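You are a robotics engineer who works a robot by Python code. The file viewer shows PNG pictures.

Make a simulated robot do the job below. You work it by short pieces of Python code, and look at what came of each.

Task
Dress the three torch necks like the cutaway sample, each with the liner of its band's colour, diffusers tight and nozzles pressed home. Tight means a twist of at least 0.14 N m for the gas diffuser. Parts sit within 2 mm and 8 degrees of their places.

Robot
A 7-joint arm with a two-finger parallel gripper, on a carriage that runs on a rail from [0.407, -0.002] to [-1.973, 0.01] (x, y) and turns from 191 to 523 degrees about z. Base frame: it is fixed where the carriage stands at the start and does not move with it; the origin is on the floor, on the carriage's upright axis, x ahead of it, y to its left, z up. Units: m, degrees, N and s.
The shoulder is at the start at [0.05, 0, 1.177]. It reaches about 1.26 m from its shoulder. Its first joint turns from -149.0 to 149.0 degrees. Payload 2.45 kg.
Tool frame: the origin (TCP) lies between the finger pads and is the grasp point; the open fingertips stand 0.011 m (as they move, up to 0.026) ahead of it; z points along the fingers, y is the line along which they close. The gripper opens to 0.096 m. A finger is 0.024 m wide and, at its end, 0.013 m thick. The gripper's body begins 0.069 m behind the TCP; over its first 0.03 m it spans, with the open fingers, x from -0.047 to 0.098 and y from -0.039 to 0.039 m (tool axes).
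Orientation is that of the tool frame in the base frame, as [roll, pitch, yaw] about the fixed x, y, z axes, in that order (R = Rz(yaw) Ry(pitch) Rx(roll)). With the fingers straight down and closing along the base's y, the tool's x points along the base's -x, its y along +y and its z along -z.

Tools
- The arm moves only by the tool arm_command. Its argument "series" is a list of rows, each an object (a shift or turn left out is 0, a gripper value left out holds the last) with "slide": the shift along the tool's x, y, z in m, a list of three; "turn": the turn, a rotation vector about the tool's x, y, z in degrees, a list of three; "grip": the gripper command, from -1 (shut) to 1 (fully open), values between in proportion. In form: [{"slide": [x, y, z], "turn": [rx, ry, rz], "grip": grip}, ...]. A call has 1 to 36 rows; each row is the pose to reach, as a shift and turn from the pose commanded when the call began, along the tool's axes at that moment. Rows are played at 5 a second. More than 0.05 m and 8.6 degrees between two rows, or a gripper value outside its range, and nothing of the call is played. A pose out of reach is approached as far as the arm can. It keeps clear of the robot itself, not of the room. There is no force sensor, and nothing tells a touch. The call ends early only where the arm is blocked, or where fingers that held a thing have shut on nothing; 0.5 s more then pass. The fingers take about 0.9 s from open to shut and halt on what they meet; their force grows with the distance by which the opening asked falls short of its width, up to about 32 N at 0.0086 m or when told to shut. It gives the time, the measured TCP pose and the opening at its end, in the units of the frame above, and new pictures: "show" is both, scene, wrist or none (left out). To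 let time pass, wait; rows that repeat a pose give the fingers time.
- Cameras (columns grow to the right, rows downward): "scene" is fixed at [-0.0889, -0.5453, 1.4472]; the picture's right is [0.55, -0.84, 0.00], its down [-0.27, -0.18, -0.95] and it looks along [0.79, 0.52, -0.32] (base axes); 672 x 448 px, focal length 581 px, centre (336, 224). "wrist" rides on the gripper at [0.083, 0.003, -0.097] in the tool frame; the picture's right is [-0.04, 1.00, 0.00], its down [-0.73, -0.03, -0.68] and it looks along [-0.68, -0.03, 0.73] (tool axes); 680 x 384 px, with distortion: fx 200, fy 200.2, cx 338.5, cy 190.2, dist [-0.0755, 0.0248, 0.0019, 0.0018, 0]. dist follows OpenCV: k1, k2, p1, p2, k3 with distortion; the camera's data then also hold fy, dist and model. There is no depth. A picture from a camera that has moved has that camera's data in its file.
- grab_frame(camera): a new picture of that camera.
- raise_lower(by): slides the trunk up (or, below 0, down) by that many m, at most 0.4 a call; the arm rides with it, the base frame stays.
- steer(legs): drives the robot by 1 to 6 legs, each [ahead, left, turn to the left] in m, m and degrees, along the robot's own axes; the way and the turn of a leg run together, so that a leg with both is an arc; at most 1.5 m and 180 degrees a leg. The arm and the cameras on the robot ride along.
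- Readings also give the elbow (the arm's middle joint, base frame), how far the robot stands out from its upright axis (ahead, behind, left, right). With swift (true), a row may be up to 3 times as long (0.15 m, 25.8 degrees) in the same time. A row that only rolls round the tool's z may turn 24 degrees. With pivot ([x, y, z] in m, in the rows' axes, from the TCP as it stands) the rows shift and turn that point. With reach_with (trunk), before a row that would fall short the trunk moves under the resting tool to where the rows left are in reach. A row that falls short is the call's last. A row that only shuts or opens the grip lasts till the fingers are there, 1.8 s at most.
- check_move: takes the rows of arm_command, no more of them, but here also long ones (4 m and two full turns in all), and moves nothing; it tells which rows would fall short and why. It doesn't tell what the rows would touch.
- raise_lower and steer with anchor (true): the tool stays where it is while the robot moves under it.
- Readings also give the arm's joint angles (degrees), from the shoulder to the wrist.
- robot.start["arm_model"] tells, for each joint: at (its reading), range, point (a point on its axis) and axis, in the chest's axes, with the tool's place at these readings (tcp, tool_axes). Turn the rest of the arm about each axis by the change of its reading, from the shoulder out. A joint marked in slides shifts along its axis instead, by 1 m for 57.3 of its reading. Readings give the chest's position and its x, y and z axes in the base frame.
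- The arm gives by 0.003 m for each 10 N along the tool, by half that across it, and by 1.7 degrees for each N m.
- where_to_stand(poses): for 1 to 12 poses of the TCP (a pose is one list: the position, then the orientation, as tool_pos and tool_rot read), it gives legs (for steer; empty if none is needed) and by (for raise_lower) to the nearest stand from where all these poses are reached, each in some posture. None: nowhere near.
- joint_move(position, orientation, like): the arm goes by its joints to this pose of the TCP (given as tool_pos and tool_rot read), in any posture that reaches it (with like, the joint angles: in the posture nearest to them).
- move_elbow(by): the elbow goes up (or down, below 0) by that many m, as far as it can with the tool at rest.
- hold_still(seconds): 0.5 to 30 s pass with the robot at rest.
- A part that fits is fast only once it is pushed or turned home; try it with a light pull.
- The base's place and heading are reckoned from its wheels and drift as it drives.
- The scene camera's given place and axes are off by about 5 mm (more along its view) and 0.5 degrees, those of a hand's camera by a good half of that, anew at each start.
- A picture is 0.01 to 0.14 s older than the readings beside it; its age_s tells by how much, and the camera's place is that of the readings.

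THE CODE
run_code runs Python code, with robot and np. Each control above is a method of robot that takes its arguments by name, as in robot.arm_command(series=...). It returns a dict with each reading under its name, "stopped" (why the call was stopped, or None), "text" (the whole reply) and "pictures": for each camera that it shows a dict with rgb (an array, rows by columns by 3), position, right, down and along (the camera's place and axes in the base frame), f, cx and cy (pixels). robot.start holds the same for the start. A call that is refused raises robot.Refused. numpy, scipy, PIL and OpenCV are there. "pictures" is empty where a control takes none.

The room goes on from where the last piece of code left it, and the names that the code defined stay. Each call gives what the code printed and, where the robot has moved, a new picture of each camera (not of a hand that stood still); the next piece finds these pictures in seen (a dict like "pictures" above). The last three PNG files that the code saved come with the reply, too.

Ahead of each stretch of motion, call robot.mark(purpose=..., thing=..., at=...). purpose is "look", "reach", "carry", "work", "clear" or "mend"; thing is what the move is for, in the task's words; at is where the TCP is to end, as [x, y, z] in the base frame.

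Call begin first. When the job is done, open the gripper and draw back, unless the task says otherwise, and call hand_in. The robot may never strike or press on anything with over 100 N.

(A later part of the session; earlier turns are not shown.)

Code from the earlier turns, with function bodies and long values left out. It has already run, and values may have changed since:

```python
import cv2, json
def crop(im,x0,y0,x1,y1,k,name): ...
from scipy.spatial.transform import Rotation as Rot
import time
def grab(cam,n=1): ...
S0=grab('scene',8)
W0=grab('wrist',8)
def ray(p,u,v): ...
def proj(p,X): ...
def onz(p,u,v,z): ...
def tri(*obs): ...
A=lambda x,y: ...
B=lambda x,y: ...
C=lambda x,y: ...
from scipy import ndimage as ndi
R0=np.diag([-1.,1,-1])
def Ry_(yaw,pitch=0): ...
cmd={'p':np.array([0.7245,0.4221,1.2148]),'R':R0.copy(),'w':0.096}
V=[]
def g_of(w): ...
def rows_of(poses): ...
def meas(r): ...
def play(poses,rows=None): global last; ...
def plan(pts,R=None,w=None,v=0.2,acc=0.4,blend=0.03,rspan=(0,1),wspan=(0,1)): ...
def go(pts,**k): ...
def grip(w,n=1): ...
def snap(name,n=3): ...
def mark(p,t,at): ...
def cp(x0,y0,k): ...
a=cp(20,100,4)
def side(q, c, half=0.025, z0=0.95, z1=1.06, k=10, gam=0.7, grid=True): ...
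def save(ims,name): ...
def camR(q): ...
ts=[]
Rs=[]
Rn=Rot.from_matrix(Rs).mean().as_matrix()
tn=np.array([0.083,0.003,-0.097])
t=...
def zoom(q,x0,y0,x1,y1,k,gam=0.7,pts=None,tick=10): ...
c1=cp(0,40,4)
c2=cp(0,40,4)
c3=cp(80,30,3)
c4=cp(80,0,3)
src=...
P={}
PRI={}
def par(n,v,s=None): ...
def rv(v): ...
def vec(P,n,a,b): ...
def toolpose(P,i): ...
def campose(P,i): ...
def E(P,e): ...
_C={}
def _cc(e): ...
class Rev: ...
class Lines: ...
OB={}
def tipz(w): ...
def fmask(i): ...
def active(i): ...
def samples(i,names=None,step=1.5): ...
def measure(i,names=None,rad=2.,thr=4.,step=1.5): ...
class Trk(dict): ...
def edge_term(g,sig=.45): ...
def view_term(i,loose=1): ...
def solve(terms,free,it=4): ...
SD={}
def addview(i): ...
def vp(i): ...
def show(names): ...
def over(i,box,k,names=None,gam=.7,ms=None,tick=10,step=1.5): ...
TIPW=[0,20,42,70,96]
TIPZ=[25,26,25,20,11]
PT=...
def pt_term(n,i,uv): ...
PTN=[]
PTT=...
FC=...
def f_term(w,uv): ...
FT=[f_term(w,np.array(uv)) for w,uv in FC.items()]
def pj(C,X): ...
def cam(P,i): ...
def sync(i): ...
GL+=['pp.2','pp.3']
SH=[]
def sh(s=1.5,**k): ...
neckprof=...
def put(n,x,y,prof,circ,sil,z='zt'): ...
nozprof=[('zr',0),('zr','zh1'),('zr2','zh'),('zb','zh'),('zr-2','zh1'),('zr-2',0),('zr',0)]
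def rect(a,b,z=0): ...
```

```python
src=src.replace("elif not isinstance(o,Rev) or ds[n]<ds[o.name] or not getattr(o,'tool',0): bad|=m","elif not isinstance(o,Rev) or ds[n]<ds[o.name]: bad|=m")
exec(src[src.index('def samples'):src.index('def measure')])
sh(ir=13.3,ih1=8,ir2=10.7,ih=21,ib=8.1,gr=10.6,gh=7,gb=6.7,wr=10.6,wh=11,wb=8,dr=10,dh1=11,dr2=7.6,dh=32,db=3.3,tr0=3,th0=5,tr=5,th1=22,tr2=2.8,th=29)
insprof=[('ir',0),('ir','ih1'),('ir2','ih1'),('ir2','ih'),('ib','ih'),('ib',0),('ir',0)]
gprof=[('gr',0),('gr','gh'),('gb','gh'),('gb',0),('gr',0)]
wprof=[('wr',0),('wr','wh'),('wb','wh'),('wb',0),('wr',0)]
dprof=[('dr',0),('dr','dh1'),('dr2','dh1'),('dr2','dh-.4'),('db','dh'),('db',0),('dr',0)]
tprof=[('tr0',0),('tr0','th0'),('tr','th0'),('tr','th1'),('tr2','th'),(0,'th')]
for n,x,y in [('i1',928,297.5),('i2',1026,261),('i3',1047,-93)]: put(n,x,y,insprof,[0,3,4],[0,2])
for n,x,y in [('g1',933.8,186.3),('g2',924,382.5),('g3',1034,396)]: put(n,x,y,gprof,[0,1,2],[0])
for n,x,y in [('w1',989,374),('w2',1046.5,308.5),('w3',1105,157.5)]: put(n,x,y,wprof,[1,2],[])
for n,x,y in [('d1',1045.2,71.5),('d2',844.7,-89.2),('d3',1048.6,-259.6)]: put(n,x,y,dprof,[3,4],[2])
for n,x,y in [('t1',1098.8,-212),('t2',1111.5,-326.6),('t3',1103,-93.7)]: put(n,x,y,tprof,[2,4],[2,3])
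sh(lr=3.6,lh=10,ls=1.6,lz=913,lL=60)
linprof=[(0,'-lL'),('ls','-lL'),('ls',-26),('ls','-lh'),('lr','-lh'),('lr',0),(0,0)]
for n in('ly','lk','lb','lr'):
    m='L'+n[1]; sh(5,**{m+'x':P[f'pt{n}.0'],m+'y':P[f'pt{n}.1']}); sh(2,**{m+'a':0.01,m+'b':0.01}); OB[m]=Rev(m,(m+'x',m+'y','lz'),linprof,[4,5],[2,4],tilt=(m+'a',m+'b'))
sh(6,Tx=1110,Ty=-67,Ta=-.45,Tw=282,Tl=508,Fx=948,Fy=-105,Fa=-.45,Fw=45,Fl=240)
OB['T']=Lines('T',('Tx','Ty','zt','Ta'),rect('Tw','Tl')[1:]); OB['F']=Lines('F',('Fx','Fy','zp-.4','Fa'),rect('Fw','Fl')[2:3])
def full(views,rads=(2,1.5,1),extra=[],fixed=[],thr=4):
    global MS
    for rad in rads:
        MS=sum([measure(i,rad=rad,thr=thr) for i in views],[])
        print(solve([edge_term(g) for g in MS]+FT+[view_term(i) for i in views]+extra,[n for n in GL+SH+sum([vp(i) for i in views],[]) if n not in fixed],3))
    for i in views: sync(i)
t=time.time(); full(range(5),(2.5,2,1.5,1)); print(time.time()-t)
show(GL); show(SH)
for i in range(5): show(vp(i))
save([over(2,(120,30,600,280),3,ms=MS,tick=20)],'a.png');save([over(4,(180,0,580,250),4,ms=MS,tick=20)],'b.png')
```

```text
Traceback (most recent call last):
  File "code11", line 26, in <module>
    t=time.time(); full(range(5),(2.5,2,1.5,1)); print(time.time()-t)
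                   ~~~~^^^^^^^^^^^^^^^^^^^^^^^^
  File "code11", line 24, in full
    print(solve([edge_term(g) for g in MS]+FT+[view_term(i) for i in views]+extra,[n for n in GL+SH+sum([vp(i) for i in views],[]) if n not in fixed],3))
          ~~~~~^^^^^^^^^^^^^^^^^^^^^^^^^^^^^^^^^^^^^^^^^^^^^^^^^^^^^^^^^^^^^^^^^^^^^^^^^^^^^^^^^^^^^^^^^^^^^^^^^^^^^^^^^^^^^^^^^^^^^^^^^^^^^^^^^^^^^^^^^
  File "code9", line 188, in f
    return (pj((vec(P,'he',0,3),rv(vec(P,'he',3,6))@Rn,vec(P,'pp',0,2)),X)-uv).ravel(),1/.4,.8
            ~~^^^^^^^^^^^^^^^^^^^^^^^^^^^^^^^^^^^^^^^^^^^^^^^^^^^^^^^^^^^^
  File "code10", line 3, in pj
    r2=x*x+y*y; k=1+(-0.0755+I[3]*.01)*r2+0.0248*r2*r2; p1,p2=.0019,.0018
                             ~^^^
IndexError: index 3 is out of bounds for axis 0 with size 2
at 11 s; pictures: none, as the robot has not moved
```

```python
def f_term(w,uv):
    def f(P,CC):
        X=np.array([(x*P['fx'],g*(w+P['fw'])/2,P[f'tip{w}']-z*P['fl']) for g in(-1,1) for x,z in((1,0),(-1,0),(-1,1),(1,1))])
        return (pj((vec(P,'he',0,3),rv(vec(P,'he',3,6))@Rn,vec(P,'pp',0,4)),X)-uv).ravel(),1/.4,.8
    return f
FT=[f_term(w,np.array(uv)) for w,uv in FC.items()]
t=time.time(); full(range(5),(2.5,2,1.5,1)); print(time.time()-t)
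show(GL); show(SH)
for i in range(5): show(vp(i))
save([over(2,(120,30,600,280),3,ms=MS,tick=20)],'a.png');save([over(4,(180,0,580,250),4,ms=MS,tick=20)],'b.png')
```

```text
(4972, 0.18402055065566386)
(5000, 0.15626928053423944)
(4999, 0.14026806992270835)
(4953, 0.1267599403522496)
9.6103515625
he.0=80.56(0.30)  he.1=5.15(0.16)  he.2=-94.09(0.50)  he.3=0.32(0.05)  he.4=-0.20(0.07)  he.5=0.41(0.06)  nom.0=83.10(0.28)  nom.1=3.12(0.28)  nom.2=-97.01(0.30)  nom.3=0.08(0.06)  nom.4=0.02(0.06)  nom.5=0.13(0.06)  off.0=0.17(0.31)  off.1=0.39(0.31)  off.2=-0.33(0.31)  off.3=0.07(0.06)  off.4=-0.06(0.06)  off.5=0.13(0.07)  cb.0=2.12(0.42)  cb.1=0.06(0.42)  cb.2=0.19(0.45)  pp.0=-0.06(0.15)  pp.1=-0.01(0.29)  fx=11.55(0.09)  fl=42.41(0.25)  fw=0.59(0.28)  tip95.9=11.24(0.36)  tip42.1=25.27(0.41)  pp.2=0.06(0.13)  pp.3=-0.05(0.03)
zt=845.80(0.58)  zp=865.44(0.57)  cr=17.64(0.05)  cz=884.00(1.50)  br=10.57(0.04)  bz0=897.00(1.50)  bz1=930.43(0.53)  nz0=955.00(1.50)  nr1=7.85(0.04)  nz1=976.50(1.50)  nr2=6.44(0.07)  nz2=984.50(1.50)  nr3=4.86(0.04)  nz3=994.93(0.51)  nb=2.33(0.09)  NBx=948.53(0.36)  NBy=-51.03(0.29)  NRx=947.68(0.35)  NRy=-161.12(0.32)  NYx=946.90(0.36)  NYy=-271.37(0.38)  NSx=949.35(0.39)  NSy=59.05(0.30)  zr=13.62(0.06)  zh1=47.66(0.75)  zr2=9.39(0.06)  zh=78.26(0.17)  zb=7.26(0.07)  n1x=1142.58(0.53)  n1y=-66.41(0.38)  n2x=1158.05(0.46)  n2y=-284.59(0.41)  n3x=1129.07(0.52)  n3y=-497.34(0.67)  Ax=905.50(0.39)  Ay=-456.48(0.53)  Az=861.01(0.60)  Aa=-0.43(0.10)  Aw=18.04(0.07)  Al=80.09(0.22)  Bx=1025.66(0.43)  By=-457.90(0.74)  Bz=884.92(0.61)  Ba=-0.50(0.14)  Bw=18.03(0.10)  Bl=80.52(0.53)  ir=13.18(0.11)  ih1=8.00(1.50)  ir2=8.46(0.08)  ih=21.76(0.20)  ib=8.33(0.09)  gr=10.22(0.06)  gh=6.99(0.17)  gb=6.87(0.08)  wr=9.32(0.10)  wh=10.95(0.27)  wb=9.29(0.10)  dr=10.00(1.50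)  dh1=11.00(1.50)  dr2=7.50(0.06)  dh=33.06(0.31)  db=3.38(0.11)  tr0=3.00(1.50)  th0=6.15(0.44)  tr=4.93(0.10)  th1=22.34(0.94)  tr2=2.74(0.13)  th=29.80(0.34)  i1x=929.83(0.47)  i1y=296.62(0.37)  i2x=1028.59(0.50)  i2y=260.58(0.40)  i3x=1048.49(0.44)  i3y=-95.19(0.38)  g1x=934.11(0.43)  g1y=183.77(0.33)  g2x=924.18(0.50)  g2y=380.84(0.42)  g3x=1034.34(0.58)  g3y=393.40(0.51)  w1x=991.36(0.55)  w1y=374.28(0.49)  w2x=1048.60(0.58)  w2y=308.40(0.50)  w3x=1108.56(0.56)  w3y=158.32(0.45)  d1x=1045.06(0.50)  d1y=69.24(0.42)  d2x=845.41(0.34)  d2y=-87.63(0.34)  d3x=1048.74(0.46)  d3y=-260.13(0.49)  t1x=1097.63(0.54)  t1y=-212.03(0.48)  t2x=1110.67(0.46)  t2y=-326.88(0.43)  t3x=1103.00(4.94)  t3y=-93.70(4.94)  lr=4.56(0.06)  lh=9.31(0.26)  ls=1.92(0.09)  lz=913.67(0.56)  lL=60.00(1.50)  Lyx=1026.01(0.41)  Lyy=-397.34(0.46)  Lya=-1.02(1.19)  Lyb=-0.48(0.84)  Lkx=1025.46(0.43)  Lky=-437.12(0.52)  Lka=-1.26(1.46)  Lkb=-0.83(1.00)  Lbx=1024.61(0.45)  Lby=-478.14(0.56)  Lba=-0.33(1.55)  Lbb=-1.36(0.96)  Lrx=1024.48(0.49)  Lry=-518.24(0.65)  Lra=-0.91(1.65)  Lrb=-1.04(0.99)  Tx=1117.61(4.18)  Ty=-67.42(0.41)  Ta=-0.45(0.06)  Tw=289.57(4.19)  Tl=508.61(0.44)  Fx=947.59(4.17)  Fy=-105.03(5.89)  Fa=-0.43(0.05)  Fw=44.59(4.17)  Fl=240.03(5.89)
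v0.0=-0.77(0.32)  v0.1=0.61(0.32)  v0.2=-0.20(0.33)  v0.3=-0.01(0.05)  v0.4=-0.13(0.05)  v0.5=0.07(0.05)
v1.0=0.18(0.27)  v1.1=0.29(0.27)  v1.2=-0.82(0.26)  v1.3=0.08(0.05)  v1.4=0.19(0.05)  v1.5=0.10(0.05)
v2.0=0.17(0.25)  v2.1=-0.02(0.25)  v2.2=0.32(0.25)  v2.3=-0.07(0.04)  v2.4=-0.07(0.05)  v2.5=0.16(0.05)
v3.0=0.10(0.26)  v3.1=0.52(0.28)  v3.2=-0.55(0.26)  v3.3=0.24(0.05)  v3.4=-0.23(0.05)  v3.5=0.30(0.05)
v4.0=1.23(0.32)  v4.1=0.66(0.33)  v4.2=-0.50(0.30)  v4.3=0.11(0.06)  v4.4=-0.10(0.05)  v4.5=0.08(0.06)
at 11 s; pictures: a.png, b.png
```

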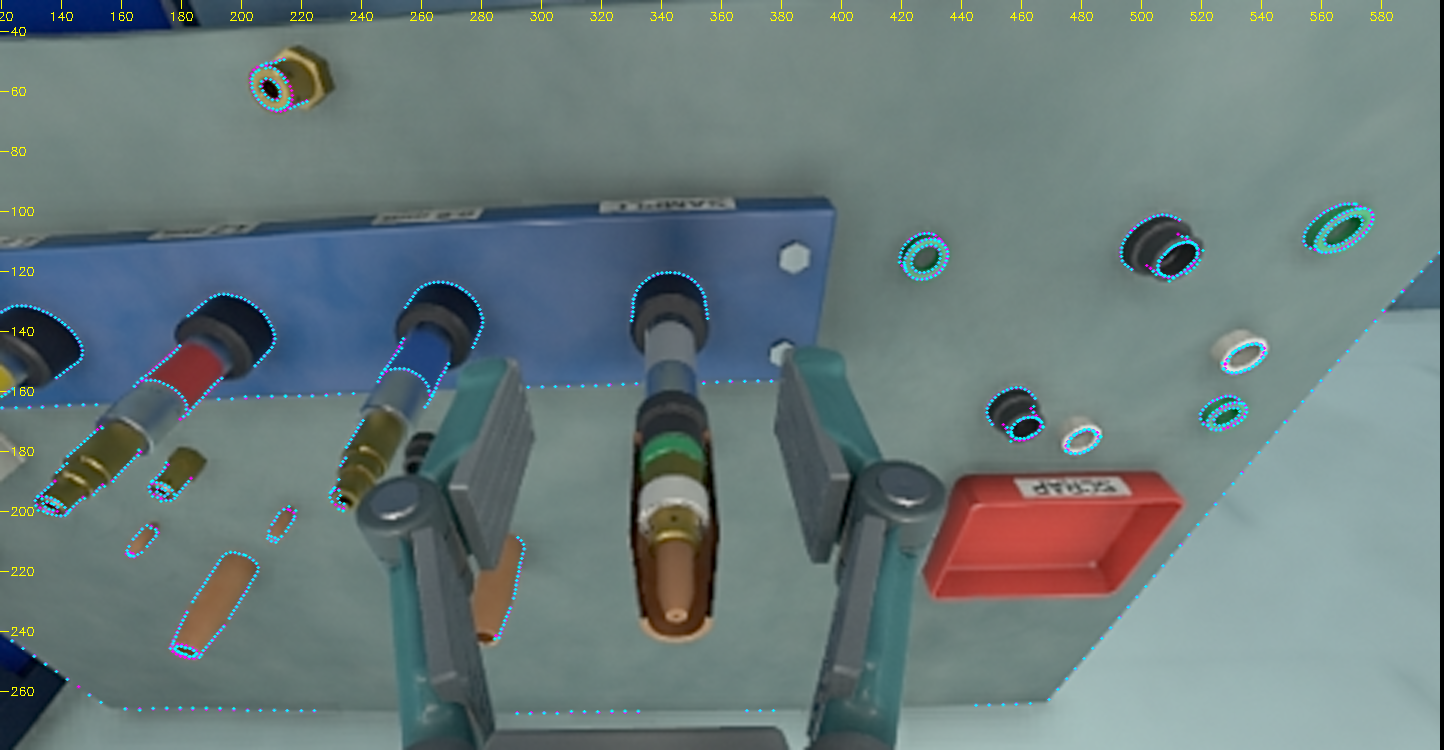

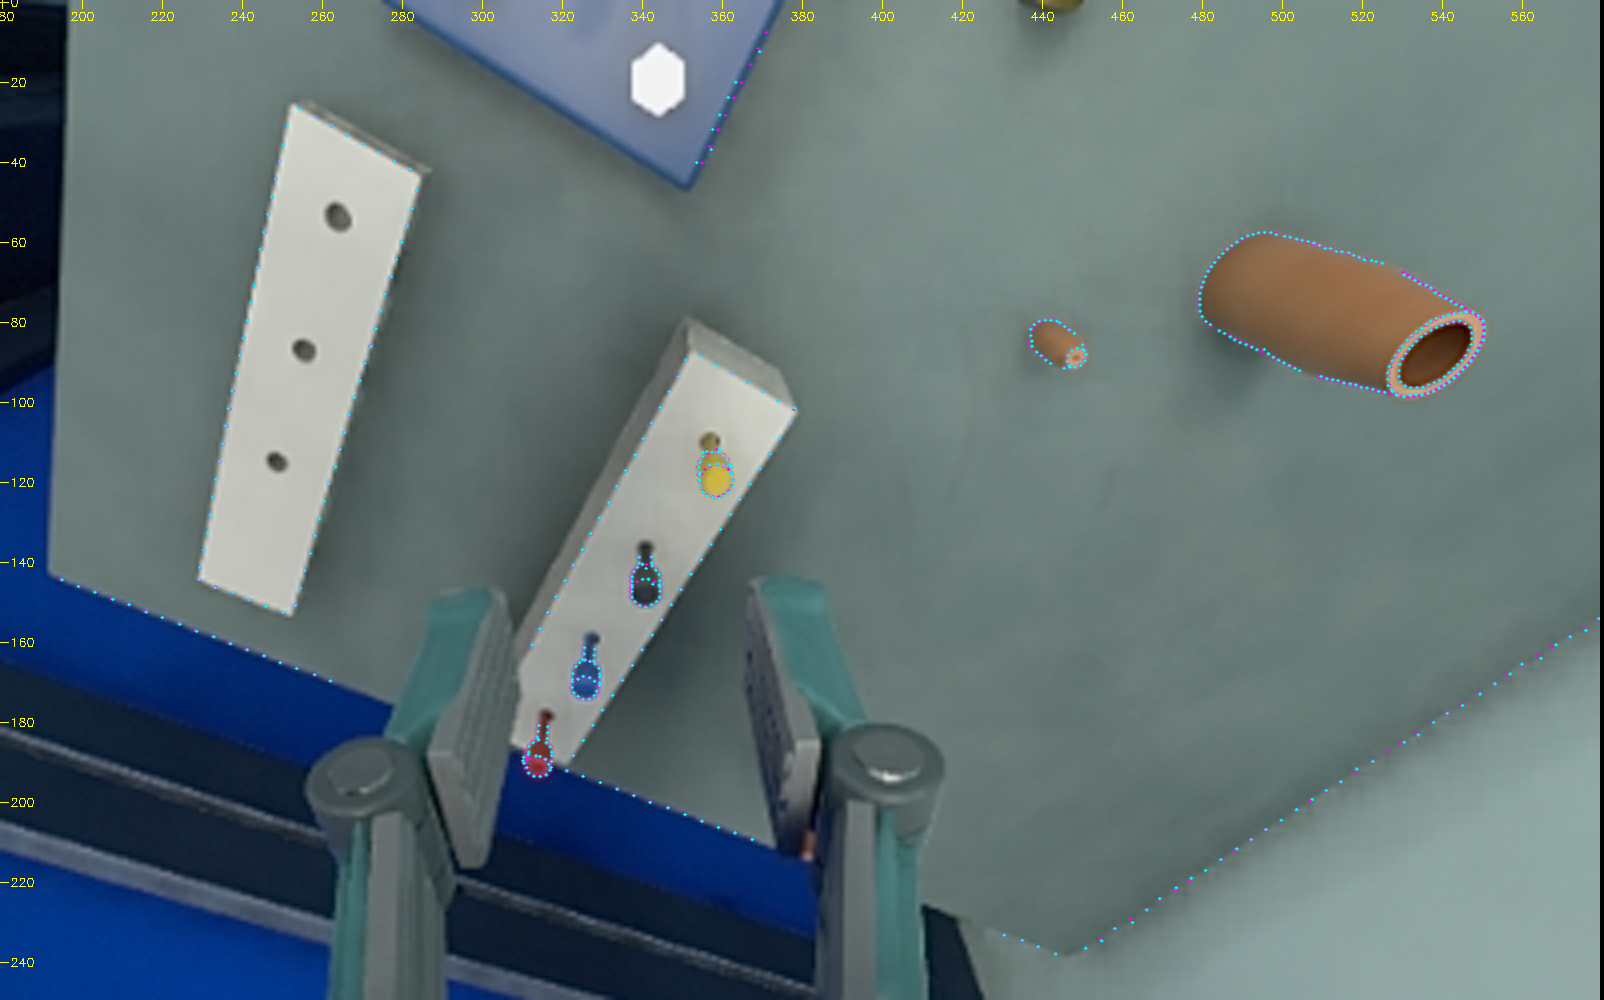

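```python
src=src.replace("        pk=np.zeros_like(G);","""        pol=getattr(g['o'],'pol',{}).get(g['k']) if g['kind']==0 else None
        if pol:
            C=cam(P,i); c0=pj(C,g['o'].pts(P,i,C,0,g['k'],np.arange(8)/8)).mean(0); ow=np.sign(np.sum((g['u']-c0)*n,1))
            G=G*((I[:,8:]-I[:,:-8]).sum(-1)*ow[:,None]*pol>0)
        pk=np.zeros_like(G);""")
exec(src[src.index('def measure'):src.index('class Trk')])
POL={'N':{0:1,15:1},'n':{3:1},'i':{0:1,3:1,4:1},'g':{2:1},'w':{1:-1,2:1},'d':{4:1}}
for n,o in OB.items():
    if isinstance(o,Rev): o.pol=POL.get(n[0],{})
P['ir2']=10.7;P['ib']=8.2;P['wr']=10.6;P['wb']=8
TIPW=list(np.linspace(0,96,25)); TIPZ=[26.1-54+np.sqrt(54**2-(w/2-10.7)**2) for w in TIPW]
def look(name,n=3):
    q=snap(name,n); i=len(V)-1; addview(i); solve([view_term(i)],vp(i),2); sync(i); return i
def loc(views,free=[],rads=(2,1.2,1),names=None,extra=[],thr=4,quiet=False):
    global MS
    for rad in rads:
        MS=sum([measure(i,names,rad=rad,thr=thr) for i in views],[])
        r=solve([edge_term(g) for g in MS]+[view_term(i) for i in views]+extra,list(free)+sum([vp(i) for i in views],[]),3)
    for i in views:
        sync(i)
        if not quiet: print('view',i,'tcp',np.round(toolpose(P,i)[0],2),'dev',np.round(vec(P,f'v{i}',0,6),2),r)
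    if free and not quiet: show(free)
tgt=[P['Lbx']/1e3-.0005,P['Lby']/1e3-.0004,0.953]
mark('reach','blue liner',[tgt[0],tgt[1],0.932])
go([[tgt[0]-.003,tgt[1]+.008,0.985],tgt],w=0.026,v=.15)
i=look('over blue liner')
loc([i])
full(range(6),(1.5,1,1))
show(GL); show([n for n in SH if n[0] in 'lL']+['zt','Bz','nz3','ir2','ib','wr','wb']); show(vp(i))
save([over(i,(270,30,410,200),6,ms=MS),zoom(V[i],300,100,380,200,10)],'a.png')
```

```text
t 13.0 rows 6 cmd [ 1.0241 -0.4785  0.953 ] err mm [ 1.5 -0.2  0.4] deg [ 0.14 -0.04 -0.  ] w 0.0257 j [32.3, 89.5, 12.5, 12.5, 0.1, -89.5, 27.8] chest z 1.1772 
view 5 over blue liner
view 5 tcp [1025.52 -477.69  952.53] dev [ 1.41  0.85 -0.47  0.07 -0.17 -0.04] (498, 0.16293474679413833)
(5520, 0.1281644856988694)
(5420, 0.1226857185615961)
(5446, 0.12392753712134412)
he.0=80.64(0.30)  he.1=5.05(0.14)  he.2=-94.09(0.49)  he.3=0.33(0.04)  he.4=-0.21(0.07)  he.5=0.42(0.05)  nom.0=83.14(0.27)  nom.1=3.23(0.27)  nom.2=-97.00(0.30)  nom.3=0.07(0.06)  nom.4=-0.01(0.06)  nom.5=0.13(0.06)  off.0=0.38(0.29)  off.1=0.32(0.29)  off.2=-0.22(0.29)  off.3=0.06(0.06)  off.4=-0.06(0.06)  off.5=0.11(0.06)  cb.0=2.14(0.39)  cb.1=-0.03(0.39)  cb.2=0.16(0.43)  pp.0=-0.20(0.14)  pp.1=-0.04(0.27)  fx=11.57(0.09)  fl=42.42(0.25)  fw=0.71(0.28)  tip95.9=11.25(0.36)  tip42.1=25.29(0.41)  pp.2=-0.03(0.13)  pp.3=-0.06(0.03)
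lr=4.56(0.03)  lh=9.28(0.22)  ls=1.97(0.08)  lz=913.70(0.54)  lL=60.00(1.50)  Lyx=1025.86(0.33)  Lyy=-397.75(0.36)  Lya=-0.42(0.59)  Lyb=-0.51(0.51)  Lkx=1025.60(0.33)  Lky=-437.82(0.39)  Lka=-1.01(0.79)  Lkb=-0.38(0.67)  Lbx=1024.66(0.34)  Lby=-478.81(0.44)  Lba=-0.56(1.21)  Lbb=-1.14(0.66)  Lrx=1024.45(0.42)  Lry=-518.96(0.55)  Lra=-0.89(1.65)  Lrb=-1.02(1.00)  zt=845.85(0.56)  Bz=885.10(0.58)  nz3=994.98(0.50)  ir2=9.55(0.12)  ib=8.34(0.09)  wr=10.95(0.09)  wb=7.51(0.10)
v5.0=1.38(0.28)  v5.1=0.41(0.29)  v5.2=-0.22(0.26)  v5.3=0.08(0.06)  v5.4=-0.11(0.04)  v5.5=0.01(0.05)
at 13 s; pictures: scene, wrist, a.png
```

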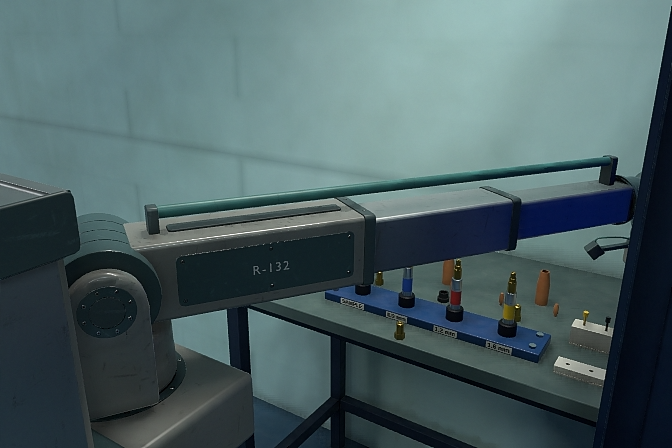

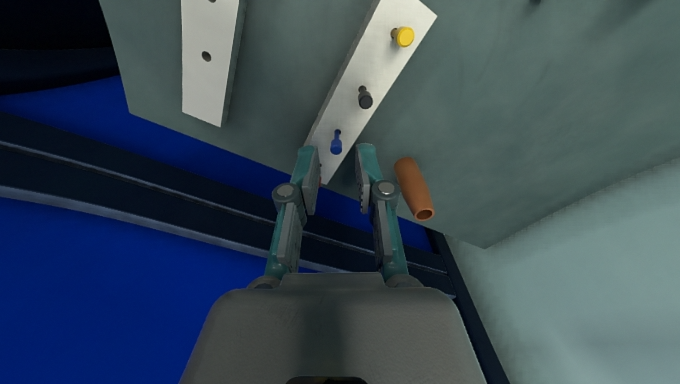

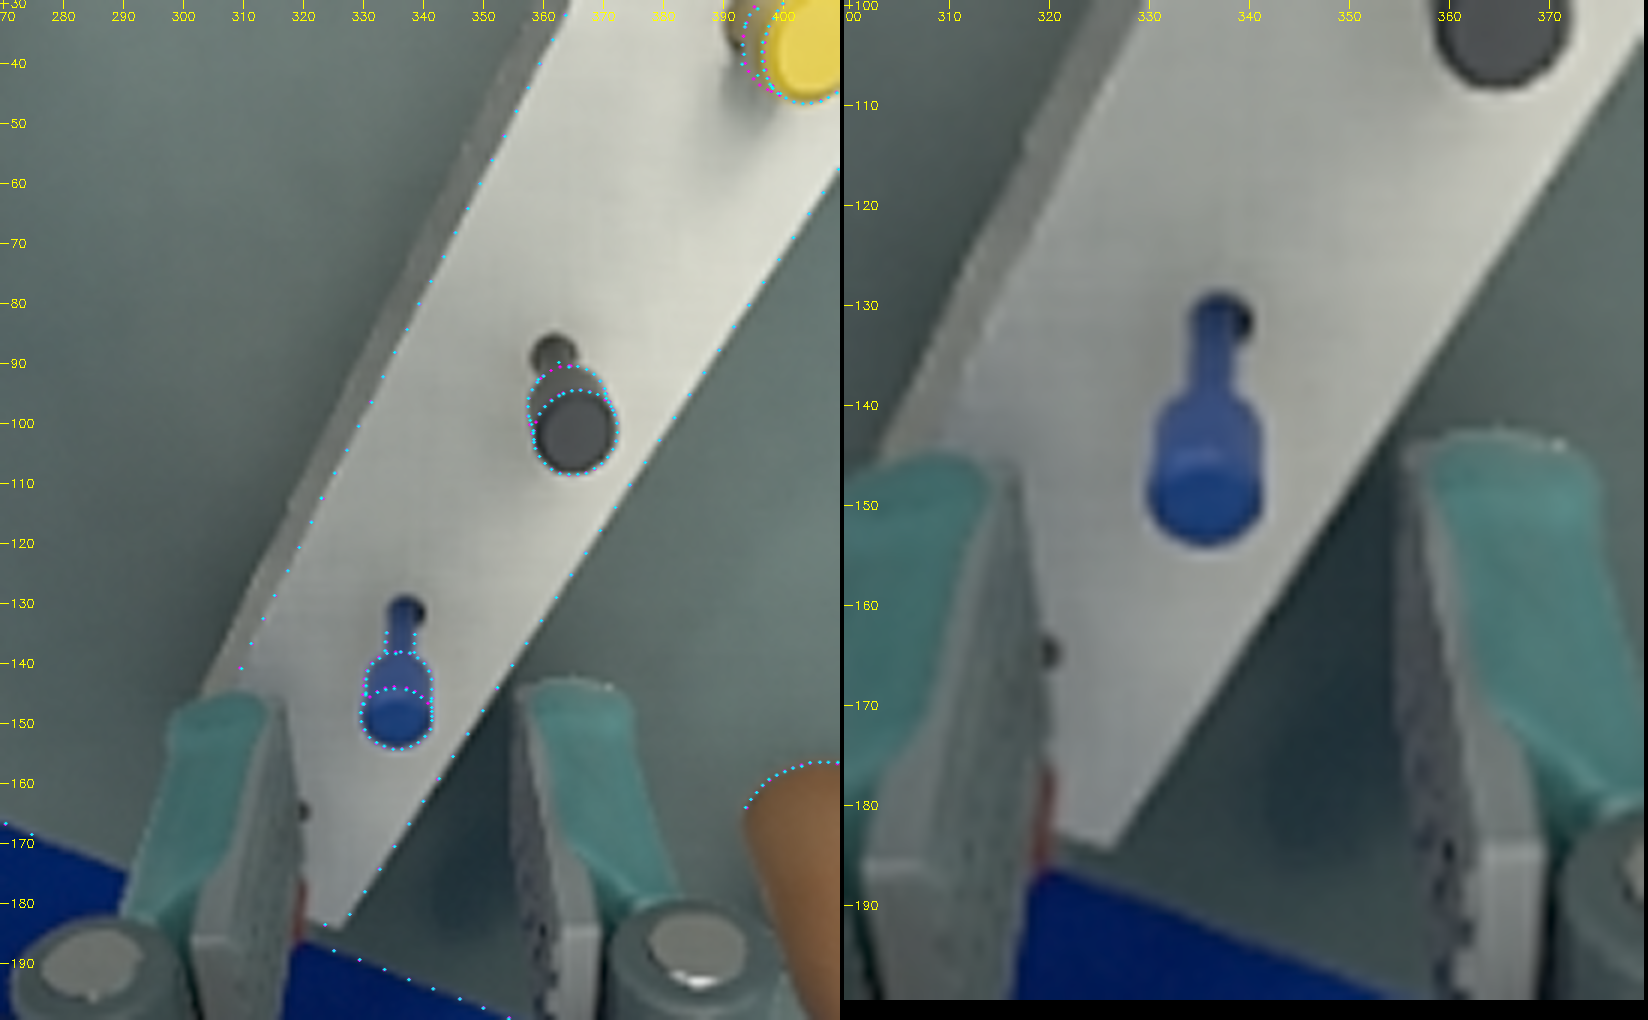

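```python
def dev(i): return vec(P,f'v{i}',0,3)
tgt=(np.array([1025.0,-478.5,931.7])-dev(5))/1e3
go([tgt],v=.06,acc=.2)
grip(0.0)
i=look('blue liner gripped')
OB['Lb'].v1=5
loc([i])
save([over(i,(270,60,410,230),6,ms=MS),zoom(V[i],300,120,380,220,10)],'a.png')
```

```text
t 14.3 rows 4 cmd [ 1.0236 -0.4789  0.9319] err mm [ 0.5 -0.2 -0.3] deg [ 0.14 -0.04 -0.  ] w 0.0257 j [32.4, 88.2, 12.5, 12.5, 0.1, -88.2, 27.7] chest z 1.1772 
t 15.4 rows 1 cmd [ 1.0236 -0.4789  0.9319] err mm [ 0.5 -0.2 -0.4] deg [ 0.14 -0.04 -0.  ] w 0.0092 j [32.4, 88.2, 12.5, 12.5, 0.1, -88.2, 27.7] chest z 1.1772 
view 6 blue liner gripped
view 6 tcp [1024.87 -478.77  931.54] dev [ 1.25  0.14 -0.37  0.07 -0.1   0.02] (523, 0.09603438117185824)
at 15 s; pictures: scene, wrist, a.png
```

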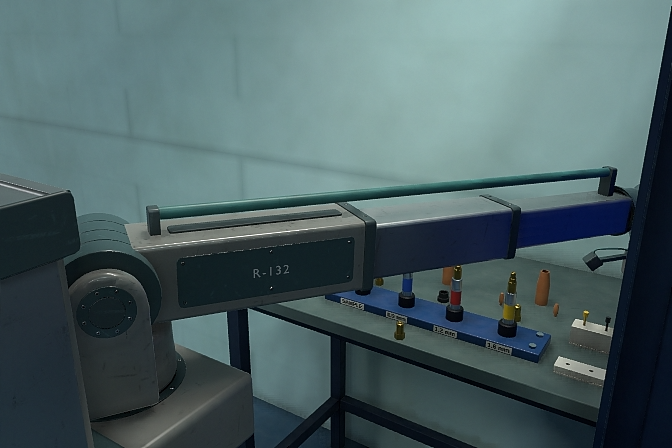

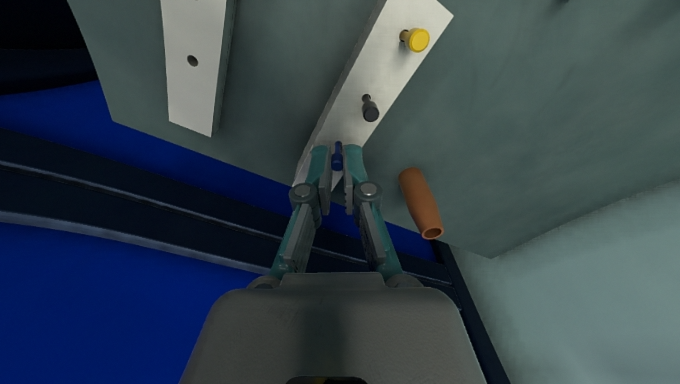

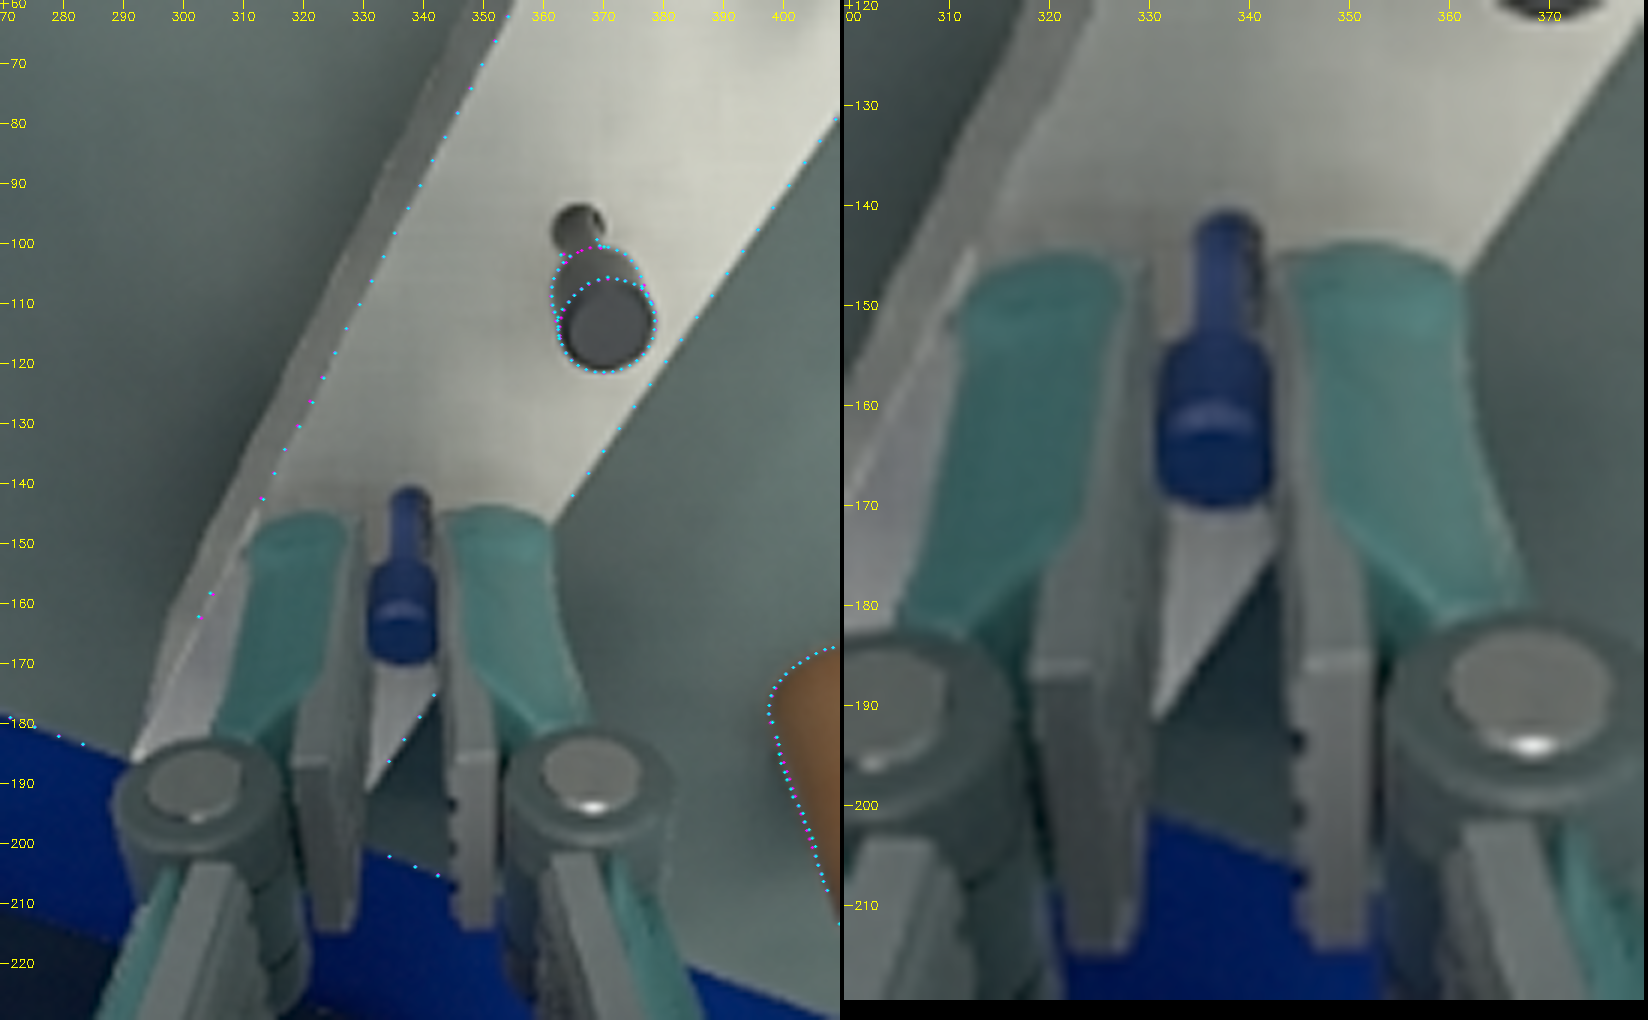

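```python
p0=cmd['p'].copy()
tgt=np.array([P['NBx']-.3,P['NBy']-.2,1085])/1e3
mark('carry','blue liner',[tgt[0],tgt[1],1.022])
go([p0+[0,0,0.10],[0.99,-0.27,1.10],[tgt[0],tgt[1],1.105],tgt],blend=0.05,acc=.3)
i=look('blue liner over neck')
loc([i])
def held(n,base,z,xy=(0,0),tilt=(0,0),v0=None,sz=.3,sxy=1.,st=2.):
    m='H'+n; par(m+'x',xy[0],sxy); par(m+'y',xy[1],1.); par(m+'z',z,sz); par(m+'a',tilt[0]+1e-3,st); par(m+'b',tilt[1]+1e-3,st)
    b=OB[base]; o=Rev(m,(m+'x',m+'y',m+'z'),b.prof,list(b.circ),list(b.sil),tilt=(m+'a',m+'b'),tool=True); o.pol=b.pol; o.v0=len(V)-1 if v0 is None else v0; OB[m]=o
    return [m+k for k in 'xyzab']
def inhand(i,X):
    p,R=toolpose(P,i); return (R@R0).T@(np.array(X,float)-p)
h=inhand(6,[P['Lbx'],P['Lby'],P['lz']]); print(h)
HP=held('Lb','Lb',h[2],(h[0],0),v0=7)
OB['HLb'].circ=[1,4,5]; OB['HLb'].sil=[1,2]
save([over(i,(300,90,380,190),10,ms=MS),zoom(V[i],300,90,380,190,10)],'a.png')
```

```text
t 19.3 rows 17 cmd [ 0.9483 -0.0513  1.085 ] err mm [0.7 0.3 0.3] deg [ 0.14 -0.04 -0.  ] w 0.0092 j [4.3, 100.3, 6.7, 6.7, 0.1, -100.3, 55.8] chest z 1.1772 
view 7 blue liner over neck
view 7 tcp [ 949.6   -49.9  1084.83] dev [ 1.35  1.44 -0.17  0.08 -0.1  -0.05] (585, 0.19134716331876328)
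[ -0.0683  -0.2389 -17.8406]
at 19 s; pictures: scene, wrist, a.png
```

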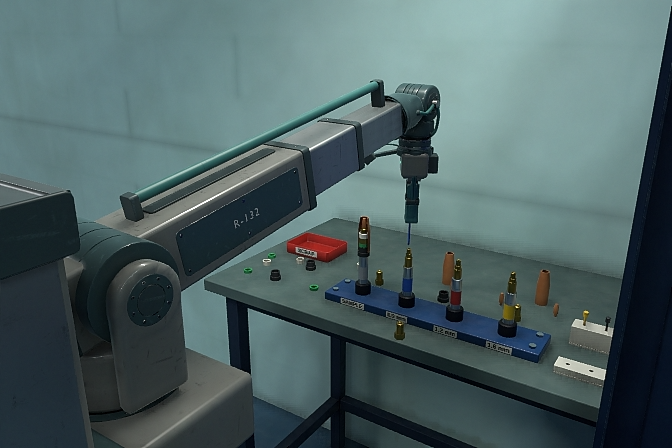

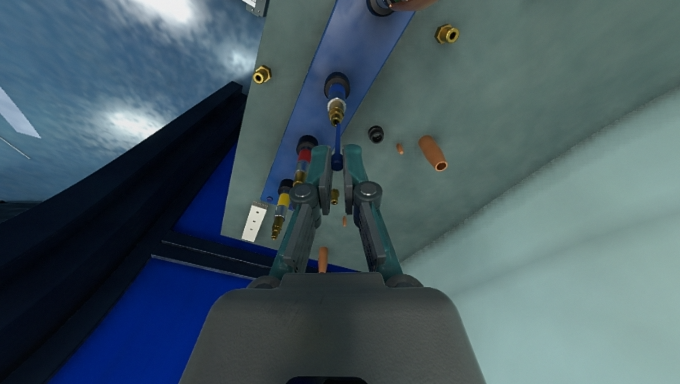

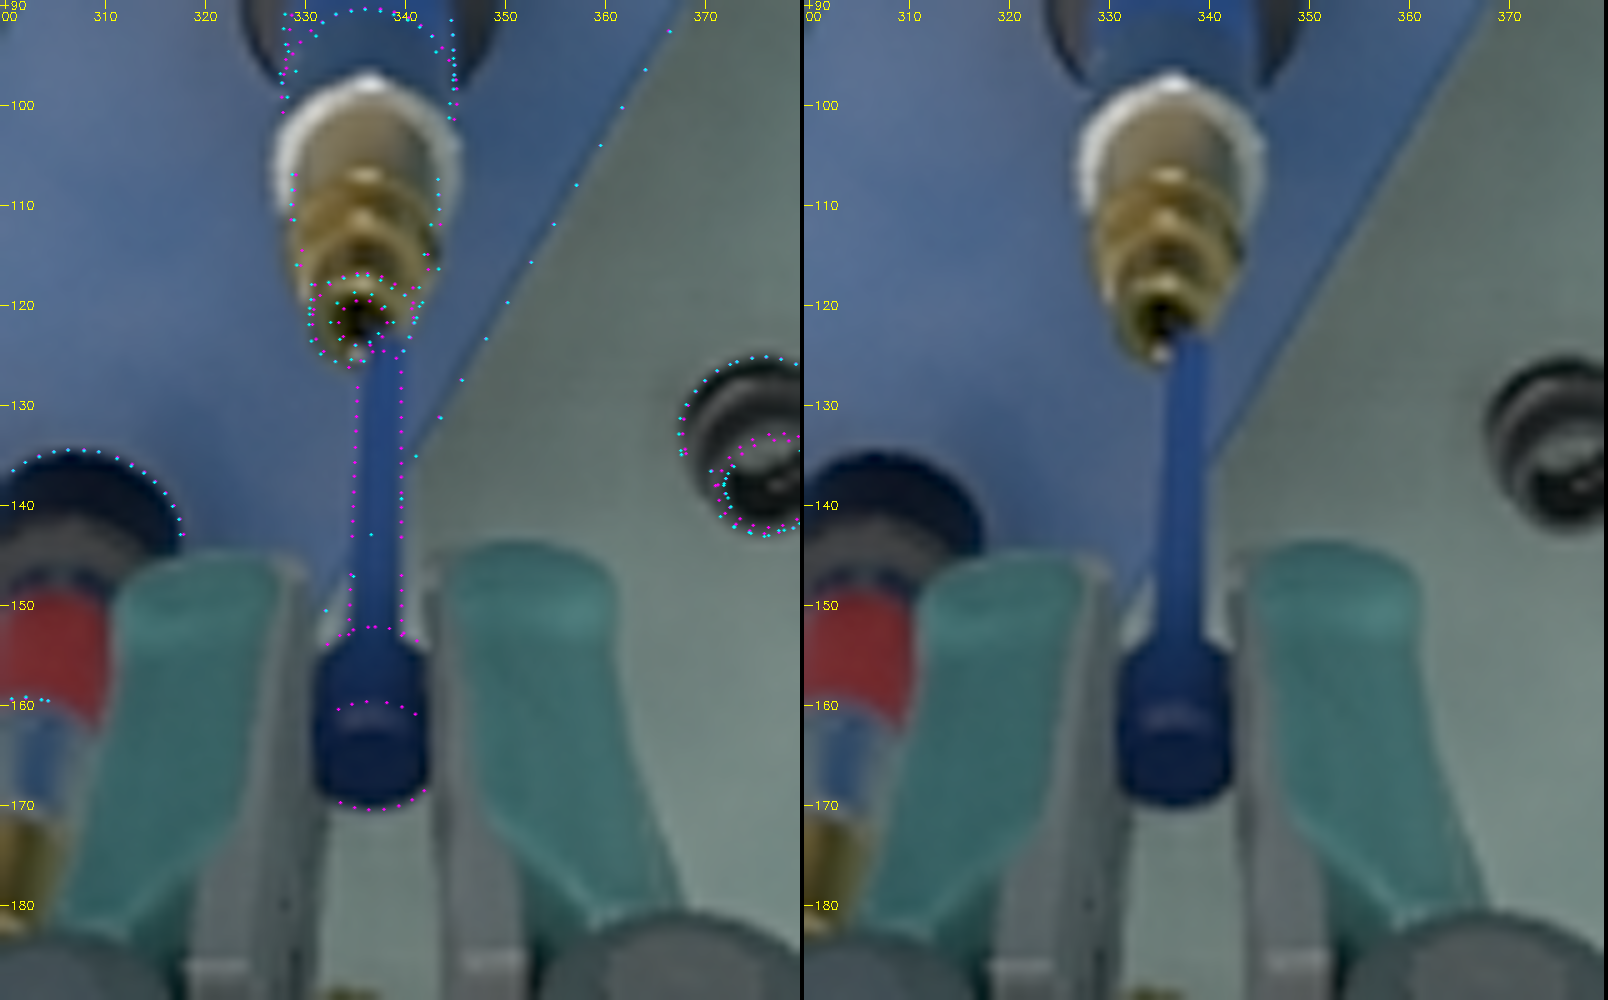

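```python
Rs_=camR(S0); ps_=np.array(S0['position'])*1e3
for k in range(6): par(f'sc.{k}',0,8 if k<3 else .6)
SC=[f'sc.{k}' for k in range(6)]
_pjw=pj
def pj(C,X):
    if len(C)>2 and C[2] is None:
        Y=(X-C[0])@C[1]; return np.stack([335.5+580.7*Y[:,0]/Y[:,2],223.5+580.7*Y[:,1]/Y[:,2]],1)
    return _pjw(C,X)
def toolpose(P,i):
    i=V[i].get('of',i); c=V[i]['cmd']; return c['p']*1e3+vec(P,f'v{i}',0,3), rv(vec(P,f'v{i}',3,6))@c['R']
def cam(P,i):
    if 'of' in V[i]: return ps_+vec(P,'sc',0,3),rv(vec(P,'sc',3,6))@Rs_,None
    return campose(P,i)+(vec(P,'pp',0,4),)
_sync=sync
def sync(i):
    q=V[i]
    if 'of' not in q: return _sync(i)
    c,R,_=cam(P,i); q['position']=c/1e3; q['right'],q['down'],q['along']=R.T; q['cx']=335.5;q['cy']=223.5
def active(i):
    i=V[i].get('of',i); return [o for o in OB.values() if o.v0<=i<=o.v1]
def fmask(i):
    j=V[i].get('of',i); w=V[j]['r']['gripper_width']*1e3; tz=tipz(w); m=np.zeros((448,680),np.uint8); C=cam(P,i); p,R=toolpose(P,i)
    for g in(1,-1):
        for bx in [[(x,w/2+y,tz+z) for x in(-12,12) for y in(0,13) for z in(0,-43)],[(x,w/2+y,tz+z) for x in(-13,17) for y,z in((4,-40),(4,-50),(19,-40),(19,-50),(11,-36),(11,-54))],[(x,y,z) for x in(-13,15) for y,z in((w/2+4,tz-45),(w/2+19,tz-45),(13,-72),(34,-72))]]:
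            X=np.array(bx,float)*[1,g,1]; cv2.fillConvexPoly(m,cv2.convexHull(np.round(pj(C,p+X@R.T)).astype(np.int32)),1)
    if j==i: cv2.fillConvexPoly(m,np.array([[175,384],[215,285],[280,269],[390,268],[455,285],[490,384]]),1)
    return cv2.dilate(m,np.ones((3,3),np.uint8))[:384]
def scene(of,q=None,n=4):
    q=dict(q) if q else grab('scene',n); q['of']=of; q['name']='scene'; V.append(q); sync(len(V)-1); return len(V)-1
def wv(views): return [i for i in views if 'of' not in V[i]]
def full(views,rads=(1.5,1,1),extra=[],fixed=[],thr=4,free=[]):
    global MS
    for rad in rads:
        MS=sum([measure(i,V[i].get('names'),rad=rad,thr=thr,step=1 if 'of' in V[i] else 1.5) for i in views],[])
        print(solve([edge_term(g) for g in MS]+FT+[view_term(i) for i in wv(views)]+extra,[n for n in GL+SC+SH+list(free)+sum([vp(i) for i in wv(views)],[]) if n not in fixed],3))
    for i in views: sync(i)
s0=scene(0,S0); s7=scene(7); V[s7]['names']=['NB','NR','NY','HLb']
D=cp(430,240,10); E_=cp(345,208,12)
ob=[([P['NBx'],P['NBy'],995],E_(768,490)),([P['NRx'],P['NRy'],995],D(288,200)),([P['NYx'],P['NYy'],995],D(836,326)),([P['n1x'],P['n1y'],924],D(200,130)),([P['n2x'],P['n2y'],924],D(1153,311)),([P['g2x'],P['g2y'],853],A(168,417)),([P['g1x'],P['g1y'],853],A(565,519)),([P['g3x'],P['g3y'],853],A(311,326)),([P['d2x'],P['d2y'],879],A(1081,740)),([905.5,-396.5,861],B(887,803))]
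f=lambda P,CC:((pj(CC(s0),np.array([o[0] for o in ob]))-[o[1] for o in ob]).ravel(),3.,None)
solve([f],SC); show(SC); print(f(P,lambda i:cam(P,i))[0])
for n in('i1','i2','i3'): OB[n].circ=[0,4]
P['ir2']=10.7
V[s0]['names']=[n for n in OB if n not in('T','A','B','t3','w3','Lb','Lr','n3')]
P['lL']=68; PRI['lL']=(68,.7)
full([0,1,2,3,4,5,6,7,s0,s7],free=HP)
show(GL);show(SC);show(HP+['lL','NBx','NBy','NRx','NRy','NYx','NYy','nz3','zt']);show(vp(7))
def hpt(n,i,z):
    o,R=OB['H'+n].frame(P,i); return o+R[:,2]*z
print(hpt('Lb',7,-P['lL']),hpt('Lb',7,0))
save([over(s7,(395,212,425,275),16,ms=MS,step=1),zoom(V[s7],395,212,425,275,16),over(7,(320,100,355,163),16,ms=MS)],'a.png')
```

```text
sc.0=4.68(2.14)  sc.1=4.55(1.93)  sc.2=-3.63(2.70)  sc.3=-0.23(0.07)  sc.4=0.18(0.13)  sc.5=-0.18(0.09)
[ 0.1488  0.0661 -0.0461  0.2117  0.0587  0.123  -0.0119 -0.1825 -0.0336 -0.1391  0.0644 -0.0387 -0.0238 -0.0274 -0.0169  0.3178 -0.1584 -0.4607  0.0175
  0.1438]
(8121, 0.13640309309798349)
(8047, 0.13143473616791435)
(8059, 0.13155409942872587)
he.0=81.19(0.26)  he.1=5.09(0.13)  he.2=-94.26(0.39)  he.3=0.32(0.04)  he.4=-0.19(0.05)  he.5=0.44(0.05)  nom.0=83.15(0.25)  nom.1=3.24(0.25)  nom.2=-97.00(0.30)  nom.3=0.07(0.05)  nom.4=-0.03(0.05)  nom.5=0.15(0.05)  off.0=0.45(0.25)  off.1=0.26(0.25)  off.2=-0.21(0.25)  off.3=0.07(0.05)  off.4=-0.05(0.05)  off.5=0.08(0.05)  cb.0=2.19(0.35)  cb.1=0.14(0.35)  cb.2=0.16(0.40)  pp.0=-0.21(0.11)  pp.1=-0.30(0.19)  fx=11.66(0.09)  fl=42.60(0.23)  fw=1.00(0.25)  tip95.9=11.52(0.33)  tip42.1=25.69(0.38)  pp.2=-0.06(0.11)  pp.3=-0.04(0.03)
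sc.0=3.16(0.79)  sc.1=3.79(0.95)  sc.2=-6.85(1.00)  sc.3=-0.25(0.02)  sc.4=-0.03(0.04)  sc.5=-0.13(0.04)
HLbx=-0.25(0.30)  HLby=-0.16(0.17)  HLbz=-17.74(0.27)  HLba=0.46(0.22)  HLbb=0.70(0.38)  lL=68.12(0.59)  NBx=947.97(0.28)  NBy=-51.20(0.24)  NRx=947.16(0.26)  NRy=-161.40(0.25)  NYx=946.34(0.26)  NYy=-271.70(0.27)  nz3=995.31(0.40)  zt=846.37(0.44)
v7.0=1.12(0.23)  v7.1=1.10(0.24)  v7.2=-0.14(0.24)  v7.3=0.07(0.04)  v7.4=-0.08(0.04)  v7.5=-0.04(0.04)
[949.2986 -48.9924 999.0091] [ 949.1397  -50.0781 1067.121 ]
at 19 s; pictures: a.png
```

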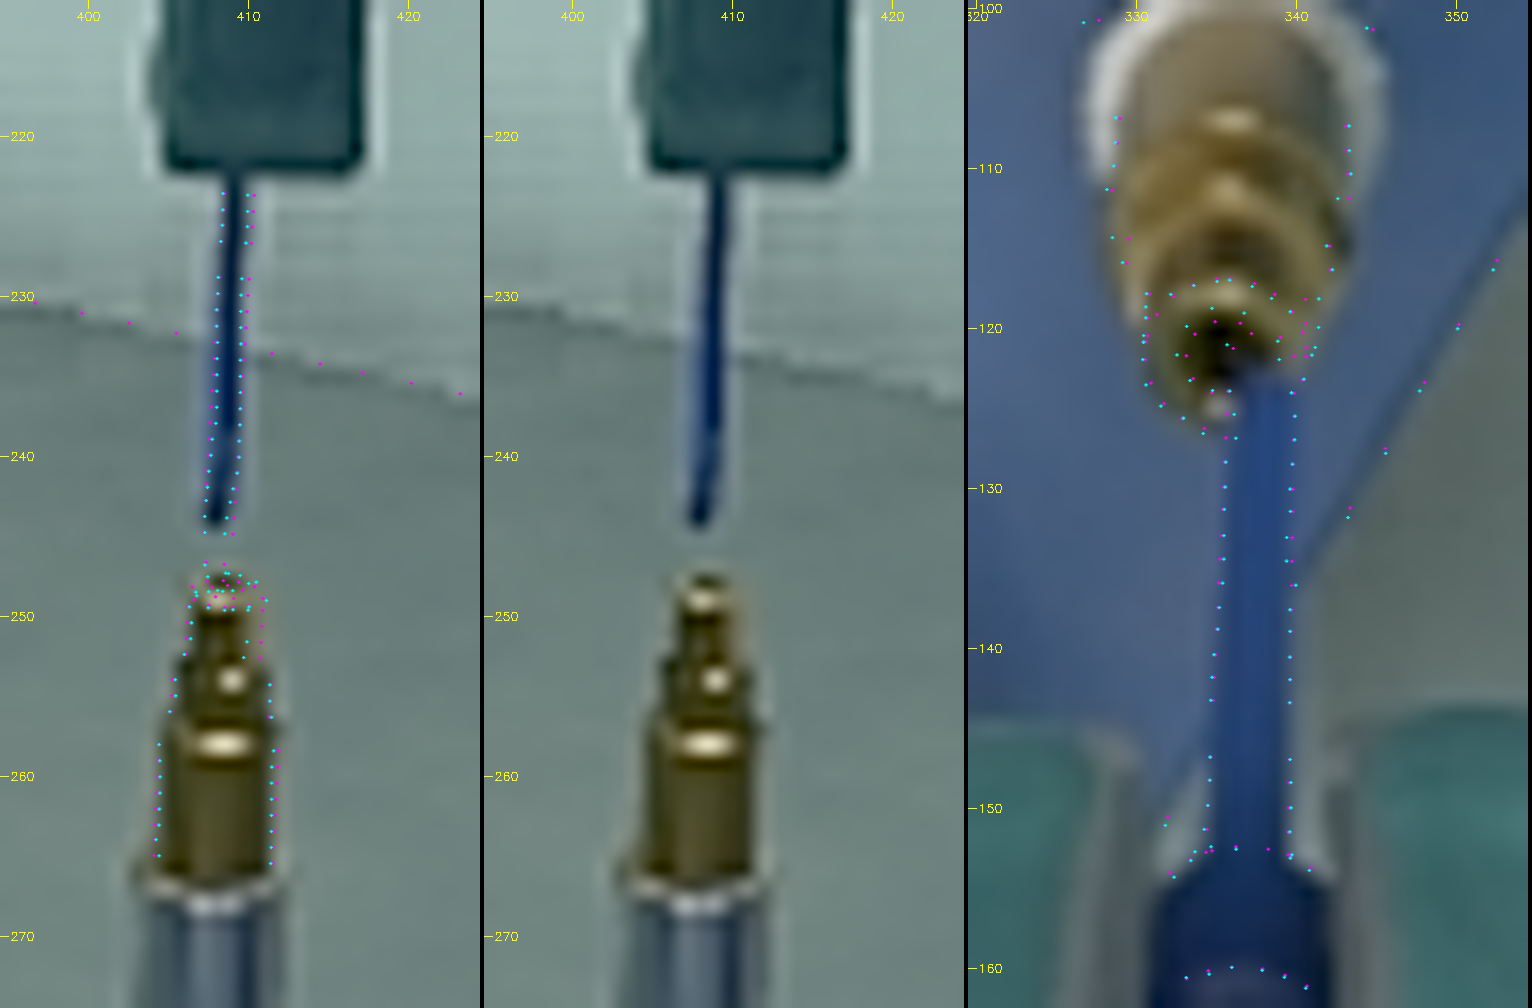

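```python
P['lL']=64; PRI['lL']=(64,.7)
def loc(views,free=[],rads=(2,1.2,1),extra=[],thr=4,quiet=False):
    global MS
    for rad in rads:
        MS=sum([measure(i,V[i].get('names'),rad=rad if 'of' not in V[i] else min(rad,1.2),thr=thr,step=1 if 'of' in V[i] else 1.5) for i in views],[])
        r=solve([edge_term(g) for g in MS]+[view_term(i) for i in wv(views)]+extra,list(free)+sum([vp(i) for i in wv(views)],[]),3)
    for i in views: sync(i)
    if not quiet:
        for i in wv(views): print('view',i,'tcp',np.round(toolpose(P,i)[0],2),'dev',np.round(vec(P,f'v{i}',0,6),2),r)
        if free: show(free)
loc([7,s7],HP+['lL'])
def aligned(n,i,zref,target,upright=True):
    o,Ro=OB['H'+n].frame(P,i); o=o+Ro[:,2]*zref; p,R=toolpose(P,i)
    dR=rv(np.degrees(np.cross(Ro[:,2],[0,0,1.]))) if upright else np.eye(3)
    p2=np.array(target,float)-dR@(o-p)
    print('part ref at',np.round(o,2),'off',np.round(o-target,2),'lean',np.round(np.degrees(Ro[:2,2]),2))
    return V[i]['cmd']['p']+(p2-p)/1e3, dR@V[i]['cmd']['R']
def NK(n,z): return np.array([P[n+'x'],P[n+'y'],z],float)
p,R=aligned('Lb',7,-P['lL'],NK('NB',P['nz3']+2))
go([p],R=R,v=.03,acc=.1)
i=look('blue liner at mouth'); s=scene(i); V[s]['names']=['NB','NR','NY','HLb']
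loc([7,s7,i,s],HP)
aligned('Lb',i,-P['lL'],NK('NB',P['nz3']+2))
save([over(s,(395,212,425,275),16,ms=MS,step=1),zoom(V[s],395,212,425,275,16),zoom(V[i],320,100,355,163,16)],'a.png')
```

```text
view 7 tcp [ 949.38  -50.26 1084.9 ] dev [ 1.13  1.09 -0.1   0.08 -0.08 -0.04] (668, 0.15416664898930724)
HLbx=-0.32(0.21)  HLby=-0.20(0.15)  HLbz=-17.64(0.25)  HLba=0.55(0.22)  HLbb=0.59(0.31)  lL=63.56(0.52)
part ref at [ 949.36  -49.1  1003.71] off [1.4  2.11 6.4 ] lean [-0.26 -0.87]
t 20.2 rows 3 cmd [ 0.9472 -0.0522  1.0786] err mm [-0.6  1.2  1.3] deg [-0.04 -0.09 -0.  ] w 0.0092 j [4.0, 99.8, 6.6, 6.6, -0.9, -99.9, 55.9] chest z 1.1772 
view 10 blue liner at mouth
view 7 tcp [ 949.39  -50.27 1084.89] dev [ 1.13  1.08 -0.11  0.08 -0.08 -0.03] (1337, 0.15951154834699807)
view 10 tcp [ 947.58  -51.02 1078.68] dev [ 0.35  1.2   0.08 -0.06 -0.11 -0.01] (1337, 0.15951154834699807)
HLbx=-0.31(0.17)  HLby=-0.16(0.11)  HLbz=-17.67(0.21)  HLba=0.52(0.17)  HLbb=0.70(0.23)
part ref at [947.18 -51.19 997.46] off [-0.79  0.01  0.15] lean [0.05 0.06]
at 20 s; pictures: scene, wrist, a.png
```

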